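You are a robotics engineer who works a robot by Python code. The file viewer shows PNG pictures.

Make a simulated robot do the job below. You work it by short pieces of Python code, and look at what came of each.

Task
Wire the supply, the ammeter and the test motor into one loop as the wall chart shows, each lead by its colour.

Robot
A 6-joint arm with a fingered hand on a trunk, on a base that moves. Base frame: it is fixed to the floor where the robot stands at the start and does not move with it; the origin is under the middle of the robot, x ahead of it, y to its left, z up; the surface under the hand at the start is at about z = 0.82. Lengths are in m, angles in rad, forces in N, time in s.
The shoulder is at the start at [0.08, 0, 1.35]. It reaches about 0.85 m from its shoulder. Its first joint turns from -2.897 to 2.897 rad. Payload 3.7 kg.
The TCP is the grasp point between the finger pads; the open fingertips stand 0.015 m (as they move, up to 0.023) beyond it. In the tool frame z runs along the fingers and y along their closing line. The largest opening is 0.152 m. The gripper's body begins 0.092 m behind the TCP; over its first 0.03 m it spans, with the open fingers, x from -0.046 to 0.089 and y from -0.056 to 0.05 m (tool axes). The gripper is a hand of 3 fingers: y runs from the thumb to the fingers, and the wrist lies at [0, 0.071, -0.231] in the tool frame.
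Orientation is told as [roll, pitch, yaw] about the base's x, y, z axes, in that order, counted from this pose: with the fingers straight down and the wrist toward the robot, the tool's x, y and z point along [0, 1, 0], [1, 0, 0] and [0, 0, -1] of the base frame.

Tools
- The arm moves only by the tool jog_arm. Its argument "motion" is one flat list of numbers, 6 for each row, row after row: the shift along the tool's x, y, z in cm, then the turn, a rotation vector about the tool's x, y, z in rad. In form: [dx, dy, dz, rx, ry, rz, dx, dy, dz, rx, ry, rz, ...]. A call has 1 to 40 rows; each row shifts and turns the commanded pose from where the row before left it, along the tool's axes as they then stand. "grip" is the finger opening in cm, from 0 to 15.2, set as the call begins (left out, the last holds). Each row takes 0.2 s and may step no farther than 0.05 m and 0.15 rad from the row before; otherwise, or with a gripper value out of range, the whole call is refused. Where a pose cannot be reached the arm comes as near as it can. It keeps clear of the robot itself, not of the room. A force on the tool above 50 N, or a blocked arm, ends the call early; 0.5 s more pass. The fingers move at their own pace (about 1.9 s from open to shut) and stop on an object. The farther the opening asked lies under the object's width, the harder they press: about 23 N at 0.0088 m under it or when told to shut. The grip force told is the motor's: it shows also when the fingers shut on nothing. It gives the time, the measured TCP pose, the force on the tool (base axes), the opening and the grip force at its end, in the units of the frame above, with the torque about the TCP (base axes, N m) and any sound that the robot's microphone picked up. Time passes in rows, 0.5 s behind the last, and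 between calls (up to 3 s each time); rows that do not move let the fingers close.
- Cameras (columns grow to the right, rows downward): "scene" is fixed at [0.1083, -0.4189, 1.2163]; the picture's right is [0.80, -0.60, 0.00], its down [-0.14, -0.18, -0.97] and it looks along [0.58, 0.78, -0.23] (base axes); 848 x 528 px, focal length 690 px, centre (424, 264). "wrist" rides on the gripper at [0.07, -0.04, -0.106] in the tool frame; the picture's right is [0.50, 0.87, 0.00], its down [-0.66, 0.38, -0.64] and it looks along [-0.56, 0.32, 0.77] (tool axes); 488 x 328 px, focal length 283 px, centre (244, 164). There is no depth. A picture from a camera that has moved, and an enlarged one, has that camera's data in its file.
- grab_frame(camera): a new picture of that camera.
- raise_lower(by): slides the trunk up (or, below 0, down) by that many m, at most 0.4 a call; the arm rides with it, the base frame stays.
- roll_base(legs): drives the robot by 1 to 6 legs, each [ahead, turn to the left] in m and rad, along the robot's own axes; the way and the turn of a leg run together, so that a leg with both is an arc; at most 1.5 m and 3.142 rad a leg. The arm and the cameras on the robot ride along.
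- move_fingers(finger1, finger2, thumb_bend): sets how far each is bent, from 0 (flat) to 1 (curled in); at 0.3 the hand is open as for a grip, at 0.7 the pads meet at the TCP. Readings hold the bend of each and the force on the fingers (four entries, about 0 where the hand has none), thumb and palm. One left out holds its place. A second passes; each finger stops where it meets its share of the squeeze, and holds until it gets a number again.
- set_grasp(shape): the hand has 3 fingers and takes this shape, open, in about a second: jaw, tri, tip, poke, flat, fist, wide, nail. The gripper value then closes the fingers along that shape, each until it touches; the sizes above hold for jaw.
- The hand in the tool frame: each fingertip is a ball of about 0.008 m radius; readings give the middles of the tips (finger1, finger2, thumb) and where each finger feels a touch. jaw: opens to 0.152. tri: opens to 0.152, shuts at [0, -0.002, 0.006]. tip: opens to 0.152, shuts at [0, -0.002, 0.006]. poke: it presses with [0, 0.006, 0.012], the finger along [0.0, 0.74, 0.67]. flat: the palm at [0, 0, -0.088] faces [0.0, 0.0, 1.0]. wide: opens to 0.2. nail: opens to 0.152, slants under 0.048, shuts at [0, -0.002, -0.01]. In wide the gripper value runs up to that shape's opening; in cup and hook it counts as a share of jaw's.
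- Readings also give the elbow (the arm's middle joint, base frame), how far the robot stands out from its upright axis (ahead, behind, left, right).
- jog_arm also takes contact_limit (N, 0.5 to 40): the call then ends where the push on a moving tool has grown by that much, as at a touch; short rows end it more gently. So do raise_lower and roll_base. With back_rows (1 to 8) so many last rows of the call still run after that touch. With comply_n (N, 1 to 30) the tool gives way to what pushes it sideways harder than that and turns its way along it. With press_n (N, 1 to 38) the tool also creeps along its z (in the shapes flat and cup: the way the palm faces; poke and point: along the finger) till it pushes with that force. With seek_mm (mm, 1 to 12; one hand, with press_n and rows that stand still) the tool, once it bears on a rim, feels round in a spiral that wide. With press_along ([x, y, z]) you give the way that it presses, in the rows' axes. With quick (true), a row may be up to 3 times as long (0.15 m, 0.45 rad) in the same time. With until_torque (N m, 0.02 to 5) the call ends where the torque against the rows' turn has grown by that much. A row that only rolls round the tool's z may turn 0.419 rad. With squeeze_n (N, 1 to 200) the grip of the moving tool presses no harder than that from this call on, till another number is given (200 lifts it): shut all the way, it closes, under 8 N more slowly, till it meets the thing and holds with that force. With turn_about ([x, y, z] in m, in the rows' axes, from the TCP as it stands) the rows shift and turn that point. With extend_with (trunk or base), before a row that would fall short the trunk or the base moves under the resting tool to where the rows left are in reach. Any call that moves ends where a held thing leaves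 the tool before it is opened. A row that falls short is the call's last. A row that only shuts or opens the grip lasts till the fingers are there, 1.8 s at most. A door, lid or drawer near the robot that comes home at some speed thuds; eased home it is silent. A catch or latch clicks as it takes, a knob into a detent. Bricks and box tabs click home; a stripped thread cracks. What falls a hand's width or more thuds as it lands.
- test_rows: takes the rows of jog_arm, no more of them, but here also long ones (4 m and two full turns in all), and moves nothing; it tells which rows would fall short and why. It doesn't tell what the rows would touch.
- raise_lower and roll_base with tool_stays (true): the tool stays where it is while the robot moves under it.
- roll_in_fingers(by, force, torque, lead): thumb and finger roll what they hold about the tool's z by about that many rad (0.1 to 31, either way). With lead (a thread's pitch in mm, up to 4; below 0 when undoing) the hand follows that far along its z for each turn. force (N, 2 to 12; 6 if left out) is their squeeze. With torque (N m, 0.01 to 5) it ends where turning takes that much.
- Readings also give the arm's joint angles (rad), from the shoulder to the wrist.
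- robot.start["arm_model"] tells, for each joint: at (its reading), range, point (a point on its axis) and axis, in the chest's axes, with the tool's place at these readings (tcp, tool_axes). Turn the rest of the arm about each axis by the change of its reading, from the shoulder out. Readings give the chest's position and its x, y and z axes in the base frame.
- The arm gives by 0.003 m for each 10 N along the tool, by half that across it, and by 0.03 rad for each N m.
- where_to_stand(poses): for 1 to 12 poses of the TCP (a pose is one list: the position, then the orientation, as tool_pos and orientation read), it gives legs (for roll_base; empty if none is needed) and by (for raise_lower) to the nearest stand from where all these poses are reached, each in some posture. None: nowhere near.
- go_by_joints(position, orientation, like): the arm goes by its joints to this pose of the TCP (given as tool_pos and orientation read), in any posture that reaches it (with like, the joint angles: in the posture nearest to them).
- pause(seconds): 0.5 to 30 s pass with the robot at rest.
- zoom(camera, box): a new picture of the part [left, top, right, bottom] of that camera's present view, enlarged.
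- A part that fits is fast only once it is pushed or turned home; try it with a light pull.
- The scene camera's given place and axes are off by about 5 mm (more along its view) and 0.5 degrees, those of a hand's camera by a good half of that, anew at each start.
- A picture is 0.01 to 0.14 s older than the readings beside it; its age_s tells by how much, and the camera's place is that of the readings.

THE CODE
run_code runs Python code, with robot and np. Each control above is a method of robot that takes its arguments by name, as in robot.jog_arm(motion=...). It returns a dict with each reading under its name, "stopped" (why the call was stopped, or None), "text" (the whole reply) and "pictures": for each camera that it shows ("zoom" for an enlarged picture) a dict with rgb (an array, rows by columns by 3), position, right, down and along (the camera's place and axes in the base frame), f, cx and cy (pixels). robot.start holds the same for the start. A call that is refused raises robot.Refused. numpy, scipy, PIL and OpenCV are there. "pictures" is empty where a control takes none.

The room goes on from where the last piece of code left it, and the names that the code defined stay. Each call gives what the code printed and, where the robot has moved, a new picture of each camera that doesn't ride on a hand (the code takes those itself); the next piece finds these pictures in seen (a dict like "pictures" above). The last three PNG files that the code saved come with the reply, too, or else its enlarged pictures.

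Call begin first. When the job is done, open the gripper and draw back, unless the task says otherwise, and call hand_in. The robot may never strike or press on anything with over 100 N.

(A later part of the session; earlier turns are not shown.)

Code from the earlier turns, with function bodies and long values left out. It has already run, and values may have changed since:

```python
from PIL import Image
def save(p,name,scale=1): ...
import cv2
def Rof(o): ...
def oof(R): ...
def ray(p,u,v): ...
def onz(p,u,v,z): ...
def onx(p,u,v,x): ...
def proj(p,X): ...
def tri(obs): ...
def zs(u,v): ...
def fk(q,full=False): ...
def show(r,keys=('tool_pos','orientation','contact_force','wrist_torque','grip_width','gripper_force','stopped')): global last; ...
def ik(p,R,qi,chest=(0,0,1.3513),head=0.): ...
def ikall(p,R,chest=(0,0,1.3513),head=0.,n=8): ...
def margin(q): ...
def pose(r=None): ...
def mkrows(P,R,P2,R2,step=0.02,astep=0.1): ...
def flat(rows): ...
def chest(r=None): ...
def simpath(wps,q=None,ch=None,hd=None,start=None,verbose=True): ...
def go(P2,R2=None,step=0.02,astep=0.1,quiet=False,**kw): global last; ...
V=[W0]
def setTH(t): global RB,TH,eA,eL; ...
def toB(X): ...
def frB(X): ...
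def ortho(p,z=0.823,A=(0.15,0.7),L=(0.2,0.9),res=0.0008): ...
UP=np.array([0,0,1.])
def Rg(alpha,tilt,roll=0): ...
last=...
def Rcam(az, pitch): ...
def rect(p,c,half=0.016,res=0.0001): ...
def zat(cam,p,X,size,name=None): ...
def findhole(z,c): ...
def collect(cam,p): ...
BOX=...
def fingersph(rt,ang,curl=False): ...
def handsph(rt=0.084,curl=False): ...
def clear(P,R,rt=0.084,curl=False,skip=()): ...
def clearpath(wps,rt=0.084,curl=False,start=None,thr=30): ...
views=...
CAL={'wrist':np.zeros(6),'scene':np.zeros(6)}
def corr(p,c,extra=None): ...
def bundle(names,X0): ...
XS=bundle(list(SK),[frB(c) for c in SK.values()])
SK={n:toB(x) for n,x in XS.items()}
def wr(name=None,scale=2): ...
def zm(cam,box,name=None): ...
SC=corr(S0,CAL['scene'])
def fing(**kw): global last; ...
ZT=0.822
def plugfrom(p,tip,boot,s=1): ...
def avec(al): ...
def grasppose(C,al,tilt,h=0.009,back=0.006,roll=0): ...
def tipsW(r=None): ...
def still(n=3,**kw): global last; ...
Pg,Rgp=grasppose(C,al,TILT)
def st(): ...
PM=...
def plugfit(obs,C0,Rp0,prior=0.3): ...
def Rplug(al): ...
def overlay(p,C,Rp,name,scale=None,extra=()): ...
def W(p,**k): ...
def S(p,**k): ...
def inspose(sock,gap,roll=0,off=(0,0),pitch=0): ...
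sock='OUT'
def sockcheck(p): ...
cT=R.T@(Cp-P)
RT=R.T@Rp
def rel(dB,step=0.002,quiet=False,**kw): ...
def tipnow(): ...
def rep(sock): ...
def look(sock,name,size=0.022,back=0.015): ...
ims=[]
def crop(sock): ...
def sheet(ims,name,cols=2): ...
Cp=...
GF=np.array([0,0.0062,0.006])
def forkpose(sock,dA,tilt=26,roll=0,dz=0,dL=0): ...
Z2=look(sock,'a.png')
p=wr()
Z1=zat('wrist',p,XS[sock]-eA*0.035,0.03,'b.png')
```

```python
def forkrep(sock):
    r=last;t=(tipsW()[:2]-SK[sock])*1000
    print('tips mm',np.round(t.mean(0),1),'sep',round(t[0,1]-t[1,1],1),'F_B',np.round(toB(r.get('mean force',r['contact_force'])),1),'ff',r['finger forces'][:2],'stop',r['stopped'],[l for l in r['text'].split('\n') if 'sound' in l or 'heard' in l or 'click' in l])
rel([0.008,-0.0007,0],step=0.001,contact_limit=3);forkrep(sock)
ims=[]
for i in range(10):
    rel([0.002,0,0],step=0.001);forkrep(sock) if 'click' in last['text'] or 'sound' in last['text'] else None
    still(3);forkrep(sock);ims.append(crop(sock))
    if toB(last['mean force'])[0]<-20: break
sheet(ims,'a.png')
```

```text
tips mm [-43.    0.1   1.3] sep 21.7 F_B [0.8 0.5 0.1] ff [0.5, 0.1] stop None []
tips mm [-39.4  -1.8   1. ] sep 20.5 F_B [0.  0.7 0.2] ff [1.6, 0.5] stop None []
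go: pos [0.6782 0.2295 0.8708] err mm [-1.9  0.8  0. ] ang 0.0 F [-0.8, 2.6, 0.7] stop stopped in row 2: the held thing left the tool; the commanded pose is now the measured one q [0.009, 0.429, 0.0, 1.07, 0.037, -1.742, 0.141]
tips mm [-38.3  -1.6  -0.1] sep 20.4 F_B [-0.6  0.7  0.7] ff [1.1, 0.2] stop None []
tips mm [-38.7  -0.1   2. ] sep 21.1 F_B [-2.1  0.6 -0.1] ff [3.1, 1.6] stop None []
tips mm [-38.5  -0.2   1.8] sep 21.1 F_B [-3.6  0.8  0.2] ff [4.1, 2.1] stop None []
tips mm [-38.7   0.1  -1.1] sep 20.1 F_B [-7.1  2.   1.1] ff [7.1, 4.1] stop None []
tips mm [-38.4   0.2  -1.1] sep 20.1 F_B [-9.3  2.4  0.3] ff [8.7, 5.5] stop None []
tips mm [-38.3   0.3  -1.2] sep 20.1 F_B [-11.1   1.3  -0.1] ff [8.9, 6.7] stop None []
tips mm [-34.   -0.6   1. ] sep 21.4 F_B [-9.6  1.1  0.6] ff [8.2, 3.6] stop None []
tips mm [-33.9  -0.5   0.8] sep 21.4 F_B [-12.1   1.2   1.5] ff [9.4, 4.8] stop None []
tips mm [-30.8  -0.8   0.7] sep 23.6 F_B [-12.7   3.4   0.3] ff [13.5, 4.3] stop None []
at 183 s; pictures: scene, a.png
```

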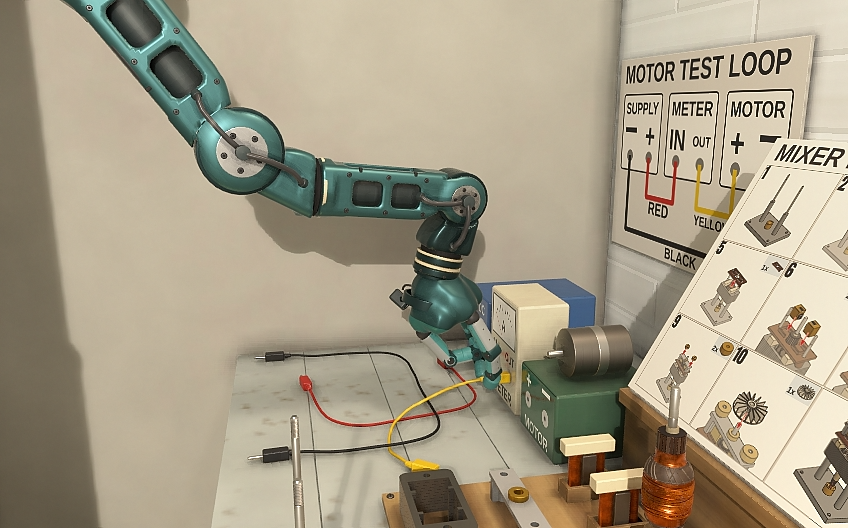

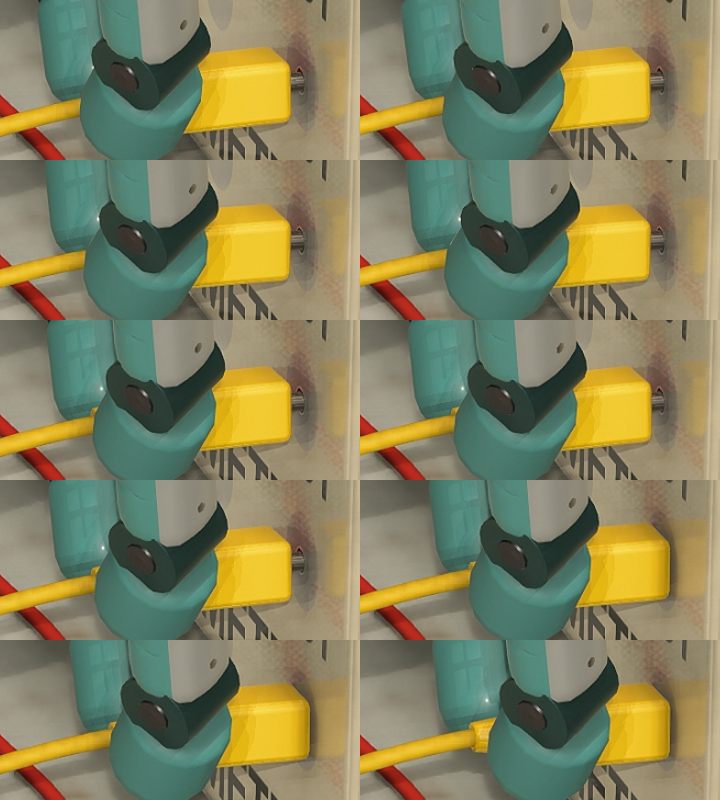

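```python
fing(finger1=0.62,finger2=0.62)
rel([-0.008,0,0.0],step=0.004);rel([-0.0,0,0.03],step=0.006);forkrep(sock)
Z2=look(sock,'a.png');p=wr('c.png');Z1=zat('wrist',p,XS[sock]-eA*0.015,0.025,'b.png')
```

```text
bend [0.62, 0.62, 1.0] tips [[0.0208, 0.0111, 0.0058], [-0.0194, 0.0124, 0.0058], [0.0003, 0.0287, -0.0435]] ff [0.0, 0.0, 0.1, 0.0, 0.0, 0.0] F [-0.6, 0.5, 0.1] w 0.0403
tips mm [-27.3   0.4  34.7] sep 40.3 F_B [ 0.3 -0.5  0.5] ff [0.0, 0.0] stop None []
at 186 s; pictures: scene, a.png, c.png, b.png
```

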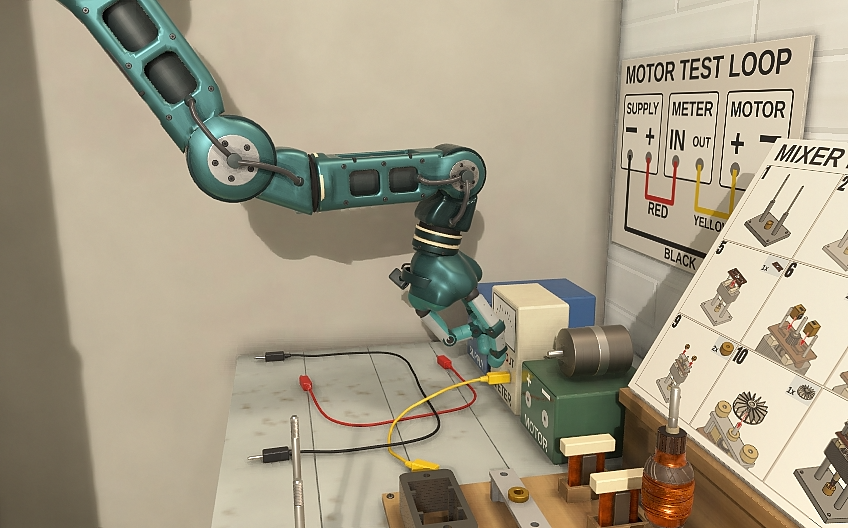

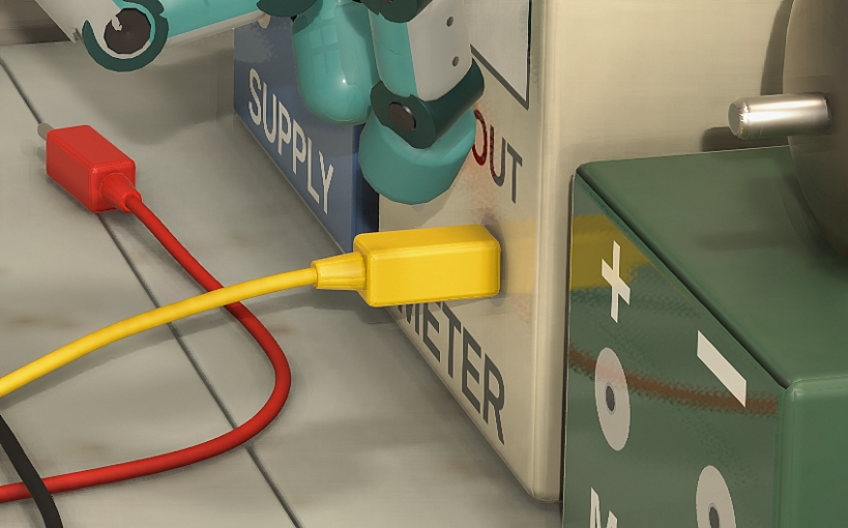

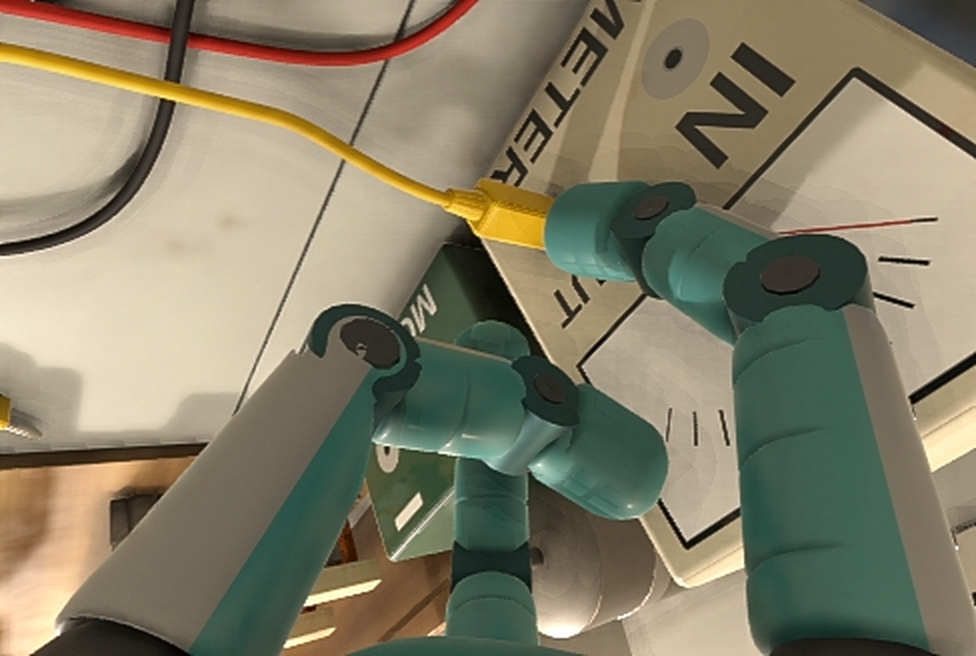

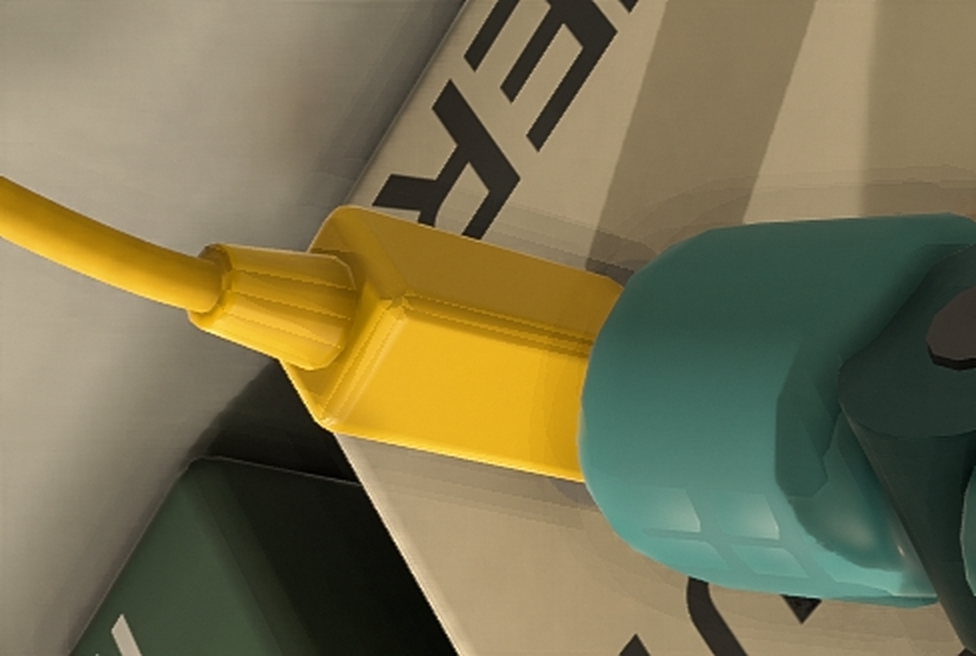

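```python
fing(finger1=0.5,finger2=0.5)
wps=[(frB([0.47,0.46,0.905]),Rg(0,32)),(frB([0.41,0.385,0.895]),Rg(-15,30))]
w,m,q=simpath(wps);c=clearpath(wps,0.047,True)
if w<0.01 and c>0:
    for v in wps: go(*v)
    p=wr('a.png');Xy=frB([0.415,0.345,0.829]);V.append(p)
    Z1=zat('wrist',p,Xy,0.045,'b.png');Z2=zat('scene',SC,Xy,0.05,'c.png')
```

```text
bend [0.5, 0.5, 1.0] tips [[0.0386, 0.0239, 0.0065], [-0.0404, 0.0233, 0.005], [0.0001, 0.0298, -0.0398]] ff [0.1, 0.0, 0.0, 0.0, 0.0, 0.0] F [-0.4, 0.3, -0.4] w 0.0463
  q [ 0.08  0.17  0.    1.57  0.01 -1.88  0.07] err 0.0 margin 0.12 jump 0.23
  q [ 0.27  0.03  0.    1.72  0.03 -1.92  0.15] err 0.0 margin 0.08 jump 0.23
  clear {'meter': (8, 'f1_5'), 'mbox': (11, 'f2_6'), 'motor': (18, 'f2_2')}
go: pos [0.6192 0.2182 0.905 ] err mm [-1.1 -0.3  0. ] ang 0.006 F [0.7, 0.4, -0.5] stop None q [0.08, 0.175, 0.0, 1.567, 0.014, -1.885, 0.07]
go: pos [0.5347 0.1748 0.8961] err mm [ 0.5 -1.   1.1] ang 0.009 F [0.3, -0.2, -0.9] stop None q [0.264, 0.023, 0.0, 1.724, 0.03, -1.913, 0.155]
at 190 s; pictures: scene, a.png, b.png, c.png
```

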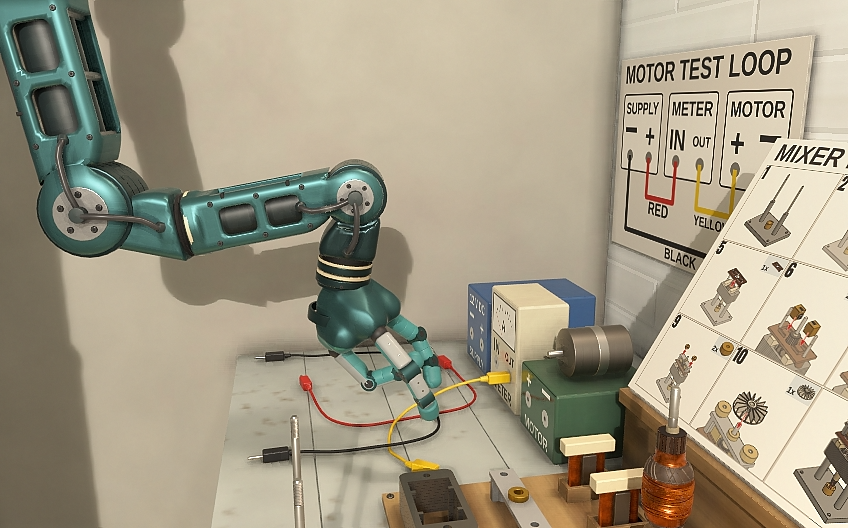

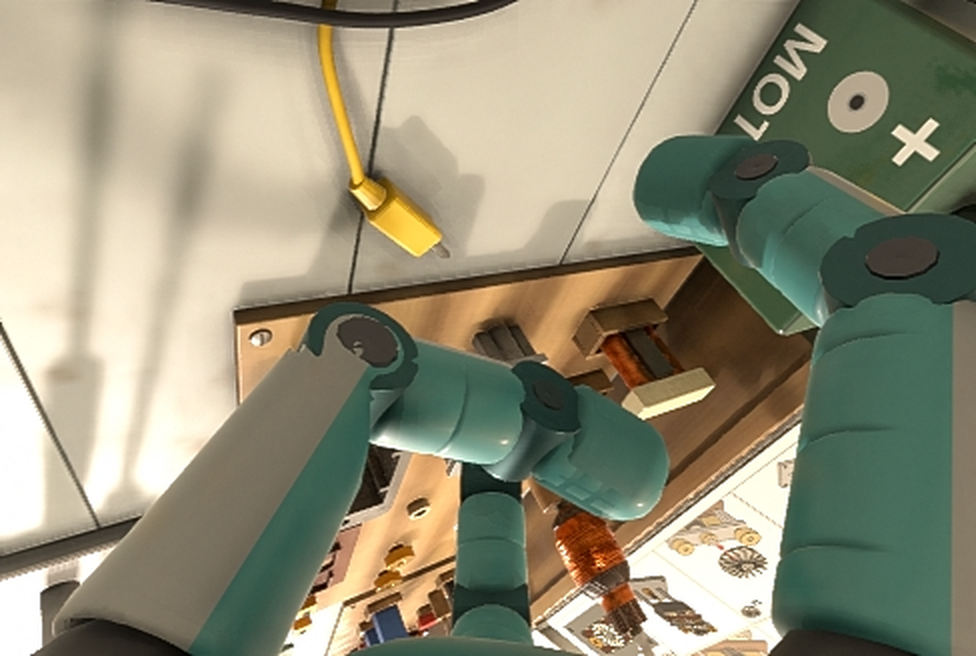

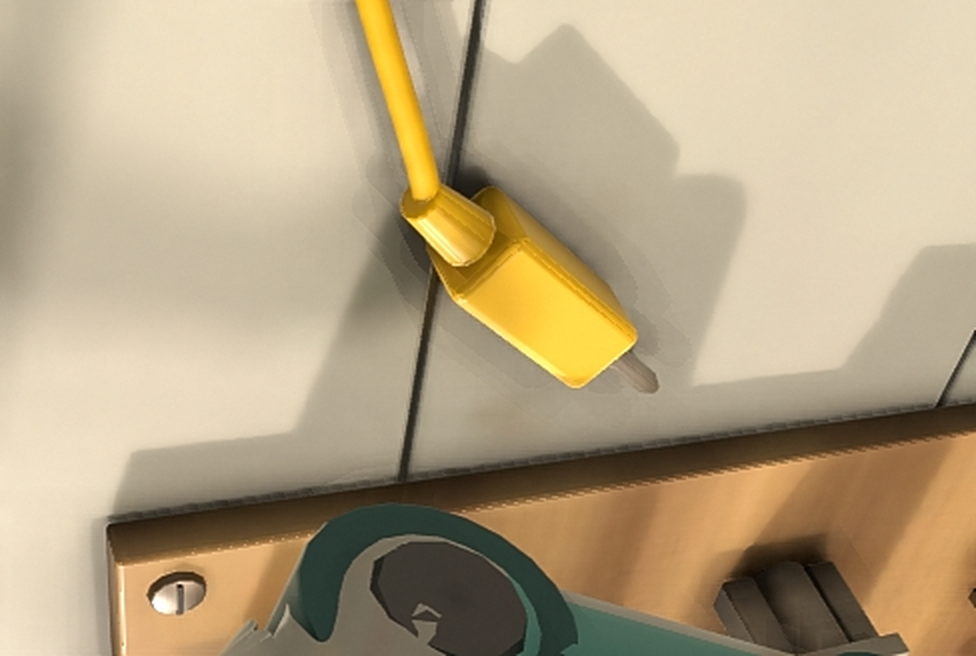

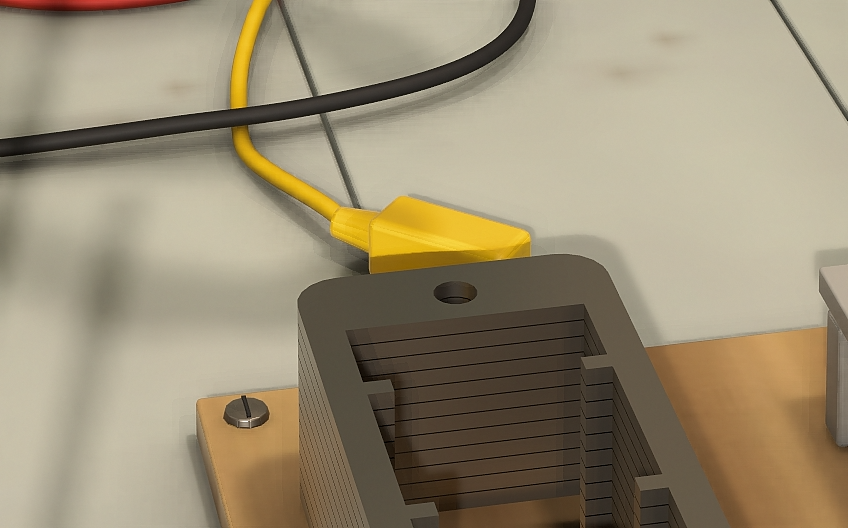

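```python
C,al=plugfrom(Z1,(655,391),(418,203),2)
def topfit(p,s=2,**k):
    X={n:onz(p,u/s,v/s,ZT+0.0117) for n,(u,v) in k.items()}
    A_=np.array([PM[n][:2] for n in X]);B_=np.array([toB(x)[:2] for x in X.values()])
    a0,b0=A_-A_.mean(0),B_-B_.mean(0);t=np.arctan2(np.sum(a0[:,0]*b0[:,1]-a0[:,1]*b0[:,0]),np.sum(a0*b0))
    R2=np.array([[np.cos(t),-np.sin(t)],[np.sin(t),np.cos(t)]]);c=B_.mean(0)-R2@A_.mean(0)
    print('top centre',c,'alpha',round(np.degrees(t),1),'res mm',np.round(np.abs(a0@R2.T-b0).max()*1000,1));return frB([*c,ZT+0.006]),np.degrees(t)
topfit(Z1,RLT=(525,239),RRT=(457,300),FRT=(575,389),FLT=(638,339))
print('board bottom edge',toB(onz(Z1,108/2,523/2,ZT)),toB(onz(Z1,975/2,406/2,ZT)))
X,e_=tri([(Z1,118/2,566/2),(Z2,198,399)]);print('board top corner',toB(X),e_)
X,e_=tri([(Z1,178/2,597/2),(Z2,246,409)]);print('screw',toB(X),e_)
v1=corr(V[1],CAL['wrist'])
X,e_=tri([(v1,345/2,411/2),(Z2,455,291)]);print('stator hole',toB(X),e_)
for u,v in [(299,295),(330,277),(575,254),(604,268)]: print(toB(onz(Z2,u,v,toB(X)[2])))
X,e_=tri([(v1,404/2,445/2),(SC,504,474)]);print('bracket hole',toB(X),e_)
X,e_=tri([(p,713/2,386/2),(SC,615,439)]);print('coil top',toB(X),e_)
```

```text
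tip [0.4459 0.3279 0.828 ] boot [0.4027 0.3658 0.828 ] len 0.0575 centre [0.4213 0.3495 0.828 ] alpha -41.2
top centre [0.4216 0.3499] alpha -42.1 res mm 0.7
board bottom edge [0.3665 0.3087 0.822 ] [0.5258 0.3066 0.822 ]
board top corner [0.3663 0.3074 0.829 ] [[-0.5, 0.0], [0.7, -0.2]]
screw [0.3738 0.3001 0.8304] [[-0.7, -0.0], [1.0, -0.3]]
stator hole [0.4063 0.2734 0.8652] [[-0.3, -0.4], [3.8, -2.8]]
[0.3793 0.2766 0.8652]
[0.3855 0.2814 0.8652]
[0.4283 0.2805 0.8652]
[0.4321 0.275  0.8652]
bracket hole [0.4854 0.2747 0.8551] [[0.4, 0.7], [-1.1, 1.0]]
coil top [0.6014 0.2645 0.8893] [[-0.9, -0.4], [0.4, -0.9]]
at 190 s; pictures: none, as the robot has not moved
```

```python
BOX['stator']=[0.377,0.435,0.19,0.283,0.8,0.867];BOX['bracket']=[0.476,0.495,0.18,0.284,0.8,0.857];BOX['coils']=[0.55,0.607,0.19,0.285,0.8,0.892];BOX['board']=[0.365,0.62,-0.2,0.309,0.8,0.83]
C=frB([0.4214,0.3497,0.828]);al=-41.6
def descend(C,al,tilt=26,back=0.006,hov=0.03):
    global Pg,Rgp
    Pg,Rgp=grasppose(C,al,tilt,back=back)
    wps=[(Pg+UP*hov,Rgp),(Pg+UP*0.012,Rgp),(Pg,Rgp)]
    w,m,q=simpath(wps);c=clearpath(wps,0.024,True)
    if w>0.01 or c<2: print('NOT MOVED');return False
    fing(finger1=0.62,finger2=0.62)
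    go(*wps[0]);go(*wps[1],step=0.006,contact_limit=4)
    go(Pg-UP*0.005,Rgp,step=0.001,contact_limit=2.5)
    t=tipsW()[:2];d=t.mean(0)-toB(C);a=toB(avec(al))
    print('tips',t,'along mm',round(d@a*1000,1),'lateral mm',round((d@np.array([-a[1],a[0],0]))*1000,1));return True
if descend(C,al):
    p=wr();zat('wrist',p,C,0.03,'a.png');zat('scene',SC,C,0.05,'b.png')
```

```text
q [ 0.3   0.1   0.    1.52  0.14 -1.83  0.6 ] err 0.0 margin 0.11 jump 0.11
  q [ 0.3   0.11  0.    1.44  0.14 -1.76  0.59] err 0.0 margin 0.11 jump 0.11
  q [ 0.3   0.12  0.    1.39  0.13 -1.71  0.58] err 0.0 margin 0.11 jump 0.11
  clear {'board': (17, 'f2_5'), 'stator': (27, 'f2_2'), 'table': (5, 'f1_6')}
bend [0.62, 0.62, 1.0] tips [[0.0201, 0.0129, 0.0054], [-0.0209, 0.0112, 0.0056], [0.0001, 0.0298, -0.0398]] ff [0.1, 0.0, 0.0, 0.1, 0.0, 0.1] F [0.6, 1.6, -0.5] w 0.0385
go: pos [0.5232 0.1519 0.8628] err mm [-0.1 -1.7 -0. ] ang 0.011 F [0.5, -0.2, 0.3] stop None q [0.295, 0.108, 0.0, 1.511, 0.133, -1.827, 0.607]
go: pos [0.5219 0.1541 0.8457] err mm [-1.4  0.5  0.9] ang 0.005 F [0.2, 0.4, 0.1] stop None q [0.298, 0.105, 0.0, 1.449, 0.138, -1.754, 0.592]
go: pos [0.5249 0.1544 0.8303] err mm [1.6 0.8 2.5] ang 0.004 F [-1.1, 0.0, 0.7] stop stopped in row 17: the force on the tool changed by as much as was asked; the commanded pose now lies on the row's line, as far along as the tool got q [0.295, 0.12, 0.0, 1.375, 0.136, -1.703, 0.583]
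tips [[0.4341 0.3684 0.8305]
 [0.4061 0.3377 0.8301]] along mm -3.2 lateral mm 1.7
at 198 s; pictures: scene, a.png, b.png
```

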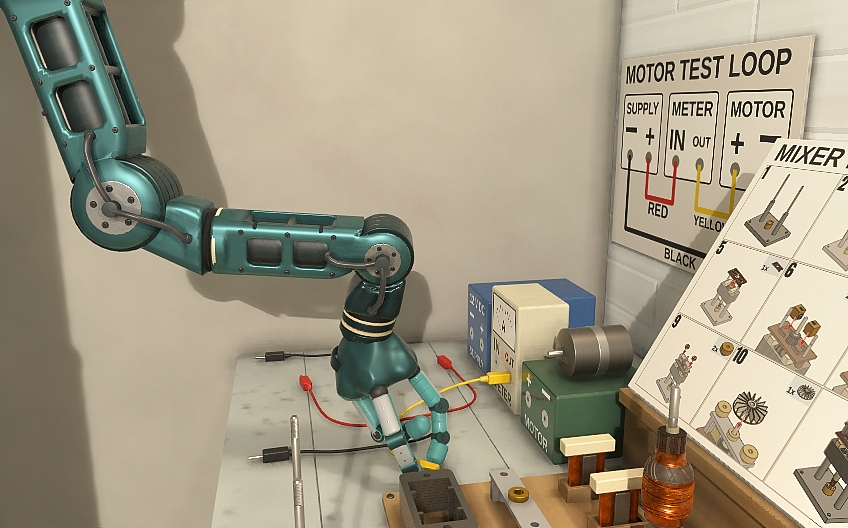

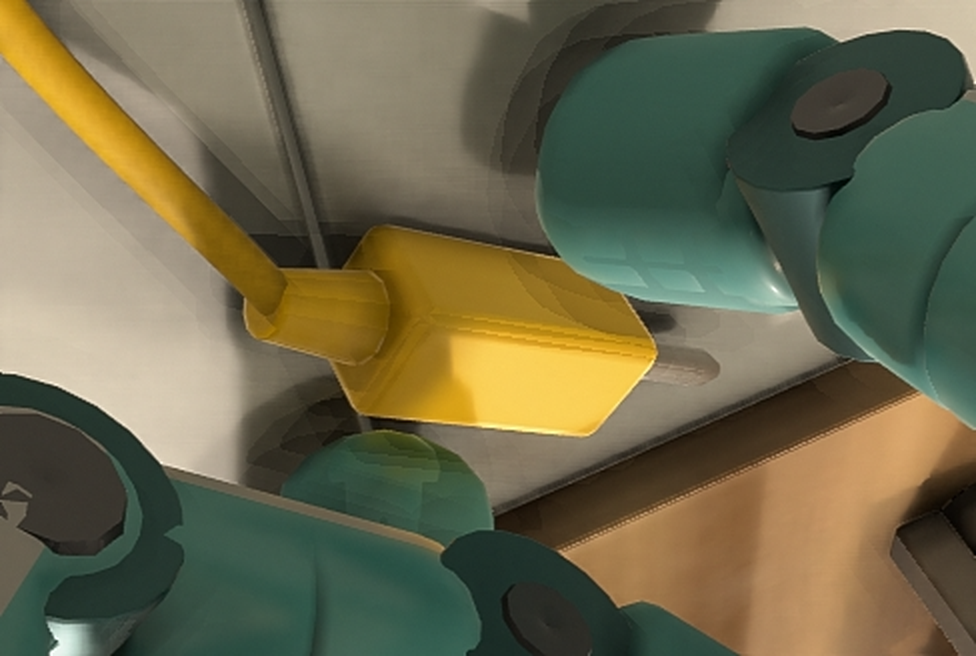

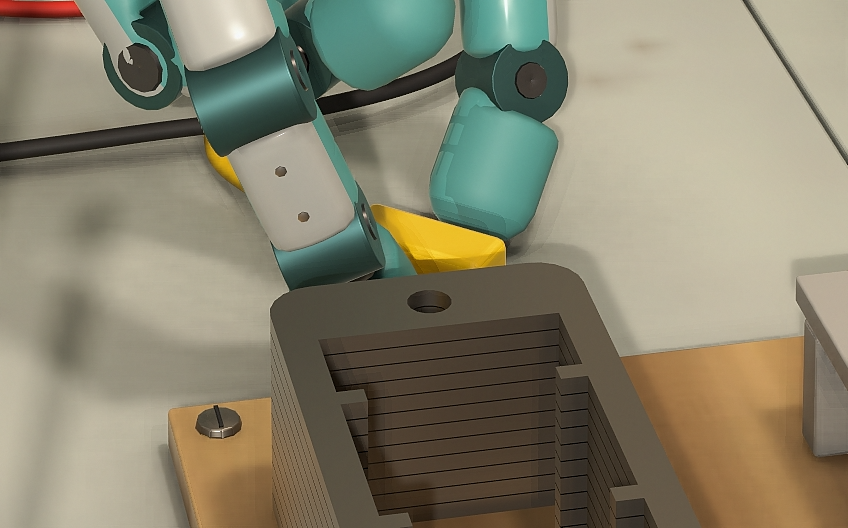

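```python
def pinch(al,lat=0.,b=0.72):
    P,R=pose();s=np.cross(UP,avec(al));go(P+UP*0.0022+s*lat,R,step=0.002)
    fing(finger1=0.655,finger2=0.655)
    fing(finger1=b,finger2=b)
def lift(h=0.033):
    P,R=pose();go(P+UP*0.008,R,step=0.002);st()
    go(P+UP*h,R,step=0.005);st()
pinch(al,-0.0015,0.73);lift()
P,R=pose();Xg=P+R@cT
p=wr();Z1=zat('wrist',p,Xg,0.03,'a.png');Z2=zat('scene',SC,Xg,0.035,'b.png')
```

```text
go: pos [0.5225 0.1538 0.8328] err mm [-1.  -0.   0.3] ang 0.0 F [0.2, 0.5, -0.5] stop None q [0.298, 0.115, 0.0, 1.393, 0.136, -1.714, 0.579]
bend [0.65, 0.65, 1.0] tips [[0.0157, 0.0092, 0.0057], [-0.0148, 0.009, 0.0066], [0.0001, 0.0298, -0.0398]] ff [0.1, 0.0, 0.0, 0.0, 0.0, 0.1] F [-0.1, 0.5, -1.3] w 0.0377
bend [0.67, 0.67, 1.0] tips [[0.0122, 0.0063, 0.007], [-0.0118, 0.0076, 0.0071], [0.0001, 0.0298, -0.0398]] ff [8.0, 8.2, 0.1, 0.0, 0.1, 0.1] F [0.7, -0.6, 1.4] w 0.0387
go: pos [0.5231 0.1523 0.8417] err mm [-0.2 -1.3  0. ] ang 0.001 F [-0.3, 0.6, 0.7] stop None q [0.302, 0.112, 0.0, 1.426, 0.136, -1.745, 0.581]
tips [[0.0122, 0.0063, 0.007], [-0.0118, 0.0076, 0.0071]] ff [8.2, 8.2, 0.1] F [-0.3, 0.6, 0.7] touch [[0.0068, 0.007, 0.0065], [-0.0061, 0.0073, 0.0072], None]
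go: pos [0.5231 0.1557 0.8655] err mm [-0.2  2.1 -1.2] ang 0.0 F [0.6, -0.9, -1.4] stop None q [0.297, 0.101, 0.0, 1.534, 0.14, -1.84, 0.6]
tips [[0.0122, 0.0063, 0.007], [-0.0118, 0.0076, 0.0071]] ff [8.3, 8.1, 0.0] F [0.6, -0.9, -1.4] touch [[0.0065, 0.0071, 0.0069], [-0.0061, 0.0066, 0.0067], None]
at 203 s; pictures: scene, a.png, b.png
```

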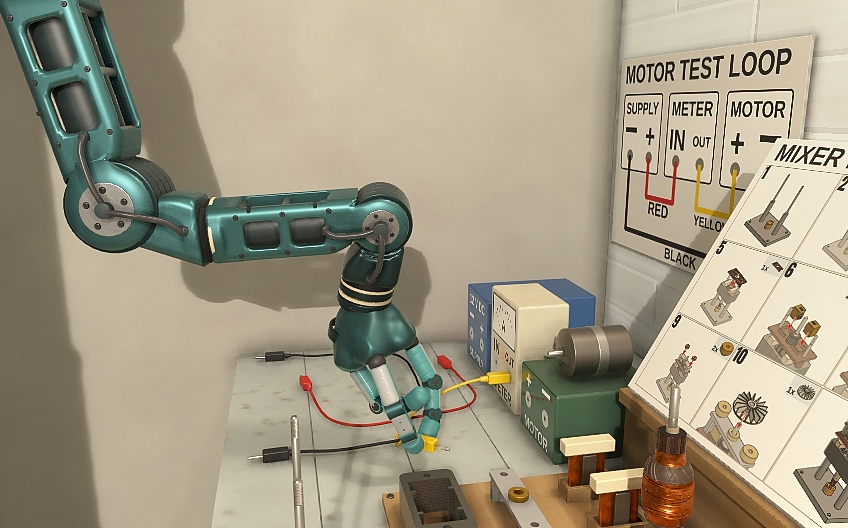

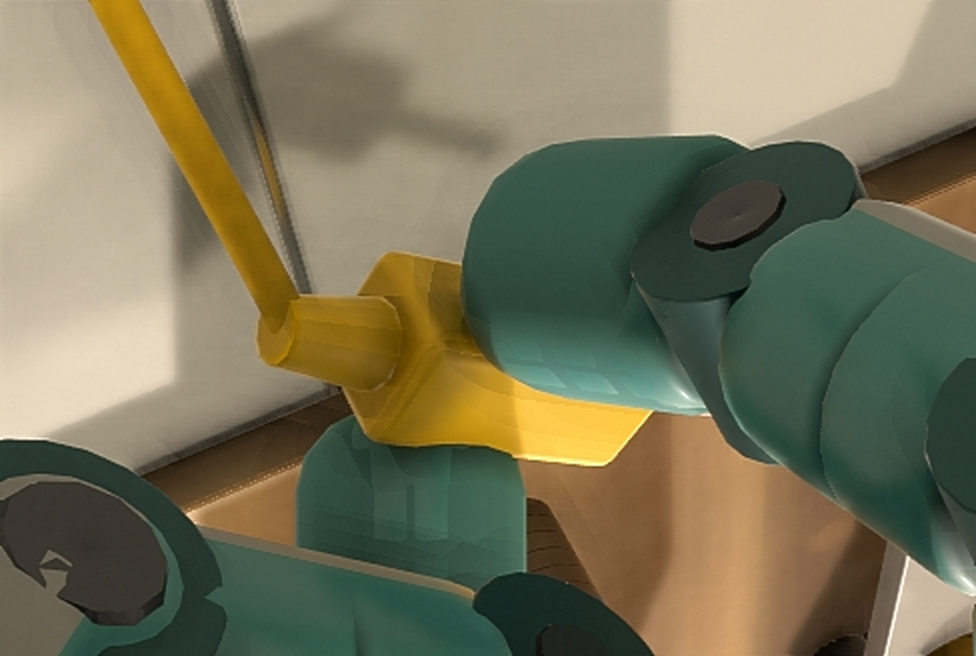

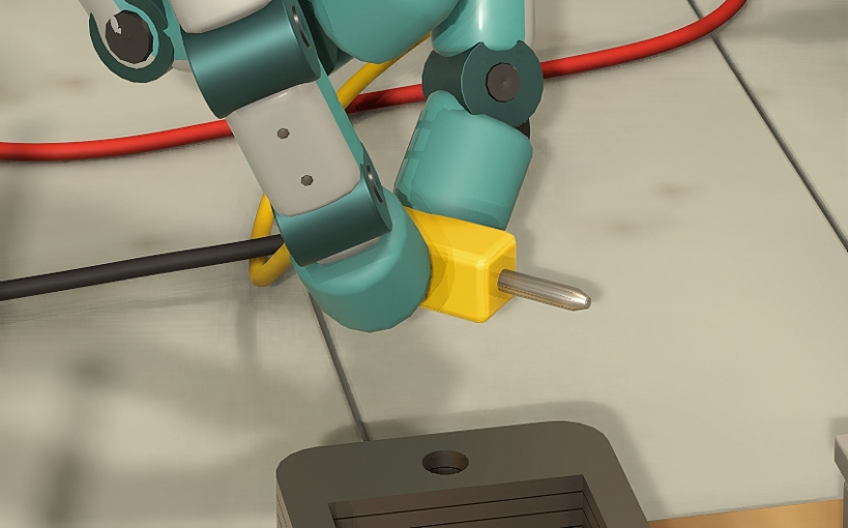

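```python
def setgrip(Cp,Rp):
    global cT,RT
    P,R=pose();cT=R.T@(Cp-P);RT=R.T@Rp;print('cT',cT,'axisT',RT[:,0])
Cp,Rp=plugfit(W(Z1,boot=(275,333),RLT=(443,343),RRT=(373,442),FRT=(606,466),RLB=(390,252))+S(Z2,tip=(589,302),FLT=(514,233),FRT=(485,262),FRB=(483,322)),Xg,Rplug(al))
setgrip(Cp,Rp)
def present(sock,wps,roll=0):
    global p,Z1,Z2,Xg
    wps=wps+[inspose(sock,0.012,roll)]
    w,m,q=simpath(wps+[inspose(sock,-0.018,roll)]);c=clearpath(wps+[inspose(sock,-0.018,roll)],0.014,True)
    if w>0.01 or c<1: print('NOT MOVED');return
    for v in wps:
        r=go(*v,step=0.01,astep=0.06,contact_limit=6);st()
        if r['stopped']: break
    views(sock)
def views(sock):
    global p,Z1,Z2,Xg
    P,R=pose();Xg=P+R@cT
    p=wr();Z1=zat('wrist',p,Xg+eA*0.008,0.03);Z2=zat('scene',SC,Xg+eA*0.015,0.03);sockcheck(p)
    save(Z1,'a.png',2);save(Z2,'b.png')
    Rp=R@RT
    print('pred W',{n:tuple(np.round(proj(Z1,Xg+Rp@PM[n])*2).astype(int).tolist()) for n in ['boot','RLT','RRT','FRT','RLB']})
    print('pred S',{n:tuple(np.round(proj(Z2,Xg+Rp@PM[n])).astype(int).tolist()) for n in ['boot','tip','RLT','RRB','FRB']},'sock',proj(Z2,XS[sock]))
sock='M+'
present(sock,[inspose(sock,0.07,off=(-0.03,0.004))])
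```

```text
res mm {'bootw': [0.4, -0.2], 'RLTw': [-0.2, 0.2], 'RRTw': [-0.2, -0.1], 'FRTw': [-0.3, 0.0], 'RLBw': [-0.3, 0.1], 'tips': [0.5, 0.3], 'FLTs': [0.3, 0.0], 'FRTs': [-0.2, -0.3], 'FRBs': [-0.0, -0.4]}
centre [0.4186 0.3493 0.8607] tip [0.443  0.3271 0.8602] yaw -42.3 pitch -0.8 roll 0.7
cT [-0.0028  0.0124  0.0114] axisT [-0.0158  0.8934  0.4489]
  q [ 0.26  0.17  0.    1.48 -0.04 -1.88 -0.13] err 0.0 margin 0.12 jump 0.15
  q [ 0.17  0.35  0.    1.2  -0.02 -1.78 -0.04] err 0.0 margin 0.12 jump 0.15
  q [ 0.17  0.47  0.    1.01 -0.02 -1.71 -0.03] err 0.0 margin 0.12 jump 0.19
  clear {'meter': (13, 'f1_2'), 'mbox': (12, 'f2_5'), 'motor': (2, 'f2_2')}
go: pos [0.5722 0.1679 0.8761] err mm [ 0.9 -1.2  0.7] ang 0.003 F [0.3, 0.3, -0.5] stop None q [0.257, 0.171, 0.0, 1.482, -0.04, -1.88, -0.129]
tips [[0.0122, 0.0063, 0.007], [-0.0118, 0.0076, 0.0071]] ff [8.2, 8.3, 0.0] F [0.3, 0.3, -0.5] touch [[0.0067, 0.0064, 0.0076], [-0.0064, 0.0071, 0.0077], None]
go: pos [0.6366 0.173  0.8702] err mm [ 0.1  1.2 -1.2] ang 0.005 F [0.3, 0.0, 0.1] stop None q [0.168, 0.351, 0.0, 1.197, -0.017, -1.778, -0.03]
tips [[0.0122, 0.0063, 0.007], [-0.0118, 0.0076, 0.0071]] ff [8.2, 8.2, 0.0] F [0.3, 0.0, 0.1] touch [[0.007, 0.0076, 0.0064], [-0.0063, 0.0066, 0.0071], None]
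pred W {'boot': (199, 282), 'RLT': (364, 297), 'RRT': (290, 395), 'FRT': (529, 423), 'RLB': (308, 201)}
pred S {'boot': (230, 282), 'tip': (512, 257), 'RLT': (274, 239), 'RRB': (289, 316), 'FRB': (431, 304)} sock [572.8711 249.3616]
at 209 s; pictures: scene, a.png, b.png
```

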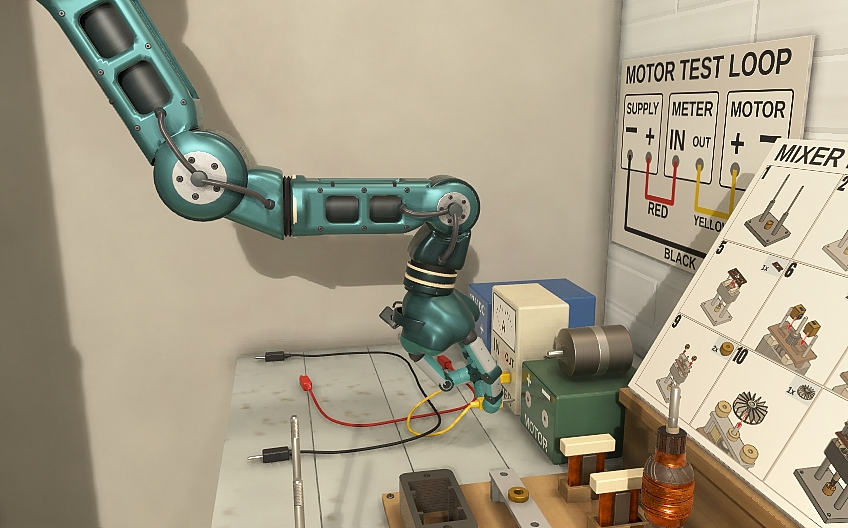

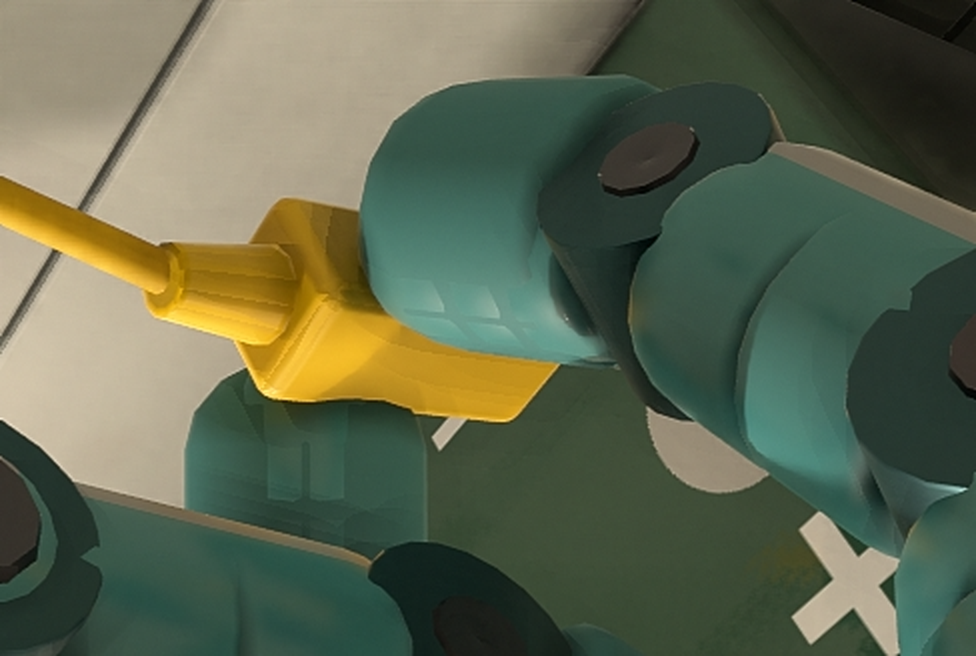

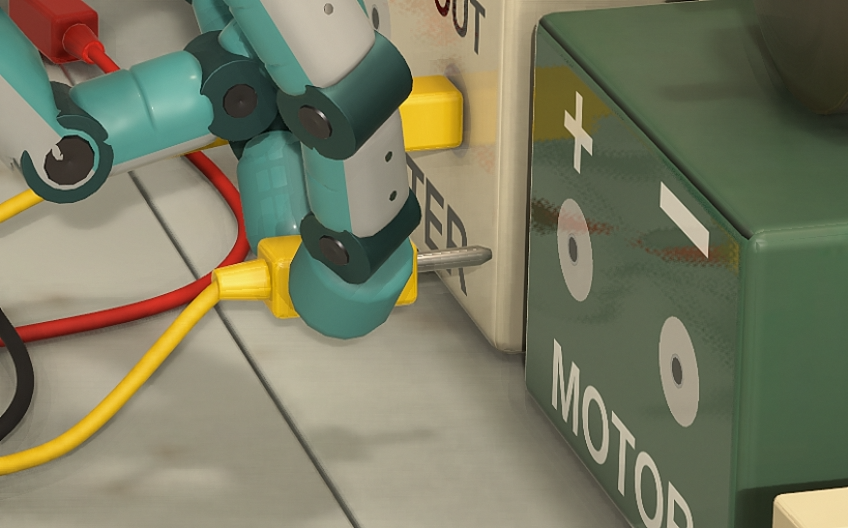

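```python
for q_ in V[-12:]+[p,Z1]:
    print(q_['R'].T@(q_['position']-q_['P']),q_['R'].T@q_['along'],q_.get('age_s'))
print(pose()[0],last['fingertips'])
for i in range(3):
    r=robot.pause(seconds=0.5);last=r;pp=wr();print(r['tool_pos'],r['orientation'],r['chest position'],pp['position'])
```

```text
[ 0.0684 -0.0401 -0.1066] [-0.5572  0.3202  0.7661] 0.048
[ 0.0693 -0.0391 -0.1071] [-0.5588  0.3223  0.764 ] 0.051
[ 0.0679 -0.039  -0.1071] [-0.5567  0.3228  0.7654] 0.048
[ 0.0687 -0.0404 -0.1082] [-0.5574  0.322   0.7653] 0.041
[ 0.0694 -0.0419 -0.1067] [-0.5566  0.3215  0.7661] 0.031
[ 0.0688 -0.0407 -0.1069] [-0.5586  0.32    0.7652] 0.052
[ 0.0684 -0.0414 -0.1069] [-0.5557  0.3229  0.7662] 0.044
[ 0.07   -0.0396 -0.1059] [-0.5587  0.3226  0.7641] 0.05
[ 0.0692 -0.042  -0.1068] [-0.5571  0.3223  0.7655] 0.043
[ 0.0706 -0.042  -0.1074] [-0.558   0.3224  0.7647] 0.05
[ 0.07   -0.0407 -0.1081] [-0.5575  0.3227  0.7649] 0.024
[ 0.069  -0.0407 -0.1082] [-0.5562  0.3206  0.7668] 0.042
[ 0.0657 -0.0406 -0.1109] [-0.5538  0.3219  0.7679] 0.051
[ 0.0657 -0.0406 -0.1109] [-0.5538  0.3219  0.7679] 0.051
[0.6366 0.173  0.8702] [[0.0122, 0.0063, 0.007], [-0.0118, 0.0076, 0.0071], [0.0001, 0.0298, -0.0398]]
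[0.6364, 0.173, 0.8703] [-0.013, -0.468, -0.418] [0.1543, 0.3941, 1.4579] [0.5852 0.2691 0.9502]
[0.6363, 0.173, 0.8703] [-0.013, -0.468, -0.418] [0.1542, 0.3941, 1.4579] [0.5851 0.2692 0.9501]
[0.6363, 0.173, 0.8703] [-0.013, -0.468, -0.418] [0.1542, 0.3941, 1.4579] [0.5851 0.2692 0.9501]
at 211 s; pictures: scene
```

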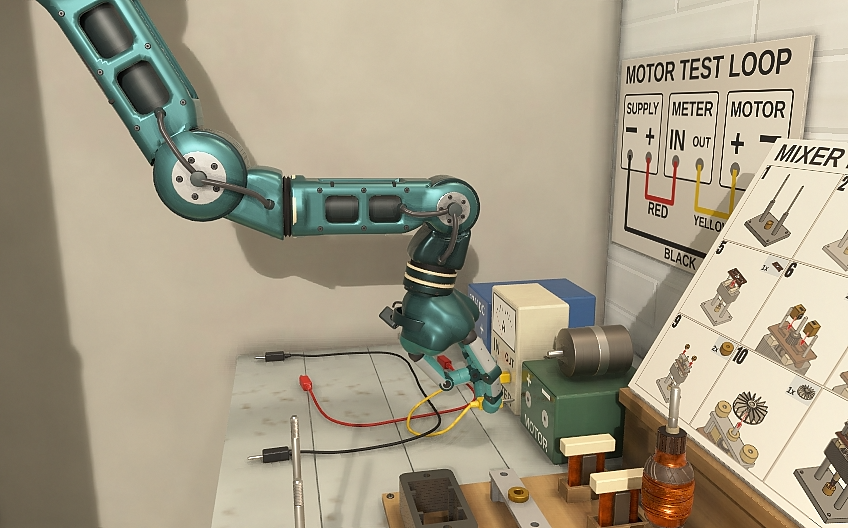

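```python
def ringfit(z,sock,name=None):
    c=SK[sock]+np.array([0.0004,0,0]);res=0.0001;im,X=rect(z,c,half=0.02,res=res);f=cv2.GaussianBlur(im.astype('float32'),(0,0),1.2)
    teal=(f[...,1]>f[...,0]*1.25)&(f[...,2]>f[...,0]*1.2)&(np.abs(f[...,1]-f[...,2])<0.2*f[...,1])
    gx=np.stack([cv2.Sobel(f[...,i],cv2.CV_32F,1,0) for i in range(3)],-1);gy=np.stack([cv2.Sobel(f[...,i],cv2.CV_32F,0,1) for i in range(3)],-1)
    th=np.linspace(0,2*np.pi,180,endpoint=False);best=(-1,0,0);n=im.shape[0]/2-0.5
    for dx in np.arange(-35,35.1,1):
        for dy in np.arange(-35,35.1,1):
            x=np.round(n+dx+100*np.cos(th)).astype(int);y=np.round(n+dy+100*np.sin(th)).astype(int)
            g=np.linalg.norm(gx[y,x]*np.cos(th)[:,None]+gy[y,x]*np.sin(th)[:,None],axis=1)-np.linalg.norm(-gx[y,x]*np.sin(th)[:,None]+gy[y,x]*np.cos(th)[:,None],axis=1)
            s=np.sqrt(np.clip(g,0,None)).sum()
            if s>best[0]: best=(s,dx,dy)
    _,dx,dy=best;off=-eL*dx*res-UP*dy*res
    if name:
        im=cv2.resize(im,None,fx=1.5,fy=1.5);cv2.circle(im,(int((n+dx)*1.5),int((n+dy)*1.5)),150,(255,0,0),1);Image.fromarray(im).save(name)
    print('ring seen - map mm',np.round(toB(off)*1000,2));return off
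def shifted(z,off):
    o=dict(z);o['position']=z['position']-off;return o
off=ringfit(Z1,sock,'c.png');Z1c=shifted(Z1,off)
Cp,Rp=plugfit(W(Z1c,boot=(164,282),RLT=(332,296),RRT=(267,399),FRT=(515,423),RLB=(285,198))+S(Z2,boot=(216,284),tip=(492,254),RLT=(257,240),RRB=(277,320),FRB=(417,302)),Xg,pose()[1]@RT)
overlay(Z1c,Cp,Rp,'a.png',extra=[XS[sock]]);overlay(Z2,Cp,Rp,'b.png',extra=[XS[sock]])
setgrip(Cp,Rp);rep(sock)
```

```text
ring seen - map mm [ 0.  -2.3  0.3]
res mm {'bootw': [0.1, 0.1], 'RLTw': [0.0, 0.0], 'RRTw': [-0.4, -0.3], 'FRTw': [-0.2, -0.4], 'RLBw': [-0.5, 0.1], 'boots': [0.1, 0.0], 'tips': [0.6, -0.2], 'RLTs': [0.3, 0.0], 'RRBs': [-0.2, -0.5], 'FRBs': [-0.0, -0.2]}
centre [0.5178 0.4251 0.8651] tip [0.5508 0.426  0.8656] yaw 1.7 pitch 0.8 roll 0.1
cT [-0.0006  0.0102  0.011 ] axisT [0.0173 0.8986 0.4384]
tip-sock mm [-14.9   4.1  -1.2] F_B [-0.   0.4  0. ] ff [8.1, 8.1] tips [[0.0122, 0.0063, 0.007], [-0.0118, 0.0076, 0.0071]] stop None []
at 211 s; pictures: c.png, a.png, b.png
```

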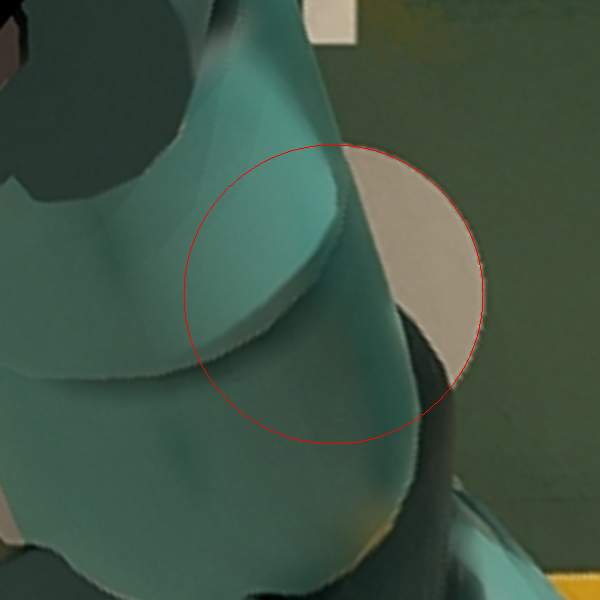

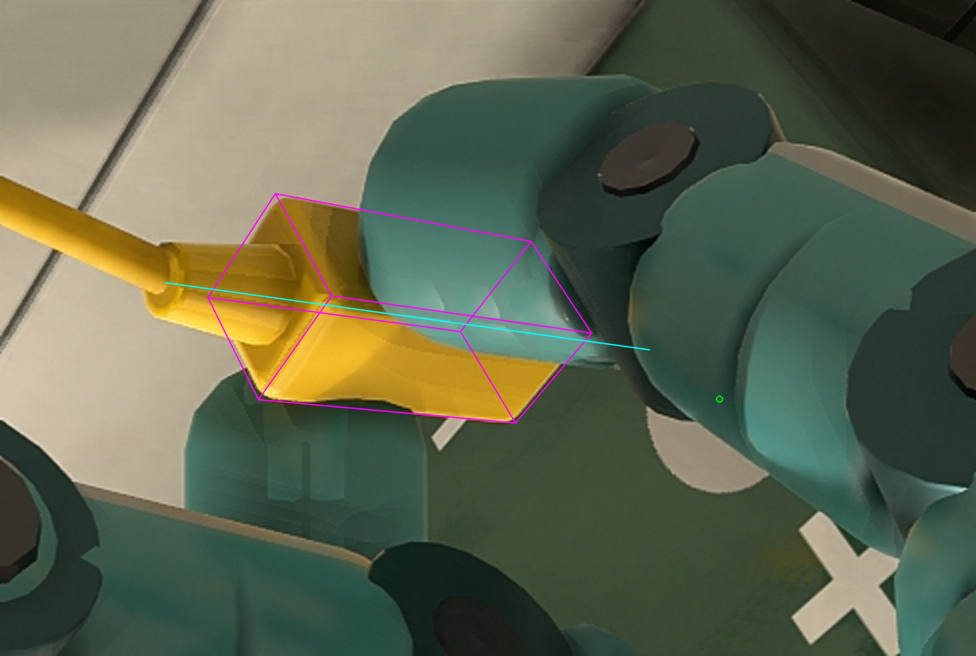

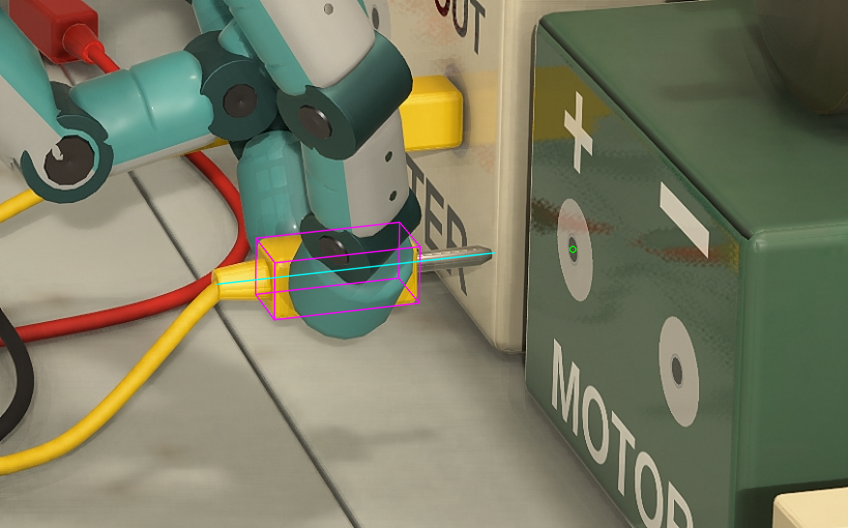

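```python
def wpts_from(Zold,Znew,pts):
    # same points of the held plug in a new wrist zoom (plug fixed in hand)
    out=[]
    for _,n,u,v in pts: out.append((Znew,n,(u-Zold['cx'])/Zold['f']*Znew['f']+Znew['cx'],(v-Zold['cy'])/Zold['f']*Znew['f']+Znew['cy']))
    return out
WP=W(Z1c,boot=(164,282),RLT=(332,296),RRT=(267,399),FRT=(515,423),RLB=(285,198));Zold=Z1c
go(*inspose(sock,0.004),step=0.003,contact_limit=4);still(2);rep(sock)
views(sock);off=ringfit(Z1,sock,'c.png');Z1c=shifted(Z1,off)
WP2=wpts_from(Zold,Z1c,WP);print([(n,round(u*2),round(v*2)) for _,n,u,v in WP2])
```

```text
go: pos [0.6452 0.1672 0.8726] err mm [0.1 1.3 0.4] ang 0.013 F [-0.3, -0.2, -0.3] stop None q [0.168, 0.408, 0.0, 1.114, -0.017, -1.777, -0.005]
tip-sock mm [-4.7  1.4  0. ] F_B [ 0.2  0.1 -0.3] ff [8.1, 8.3] tips [[0.0122, 0.0063, 0.007], [-0.0118, 0.0076, 0.0071]] stop None []
pred W {'boot': (188, 282), 'RLT': (355, 295), 'RRT': (284, 394), 'FRT': (531, 419), 'RLB': (300, 200)}
pred S {'boot': (231, 279), 'tip': (511, 258), 'RLT': (274, 236), 'RRB': (289, 314), 'FRB': (431, 303)} sock [536.0259 258.6526]
ring seen - map mm [-0.  -2.  -0.3]
[('boot', 172, 303), ('RLT', 336, 317), ('RRT', 272, 417), ('FRT', 514, 441), ('RLB', 290, 221)]
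at 213 s; pictures: scene, a.png, b.png, c.png
```

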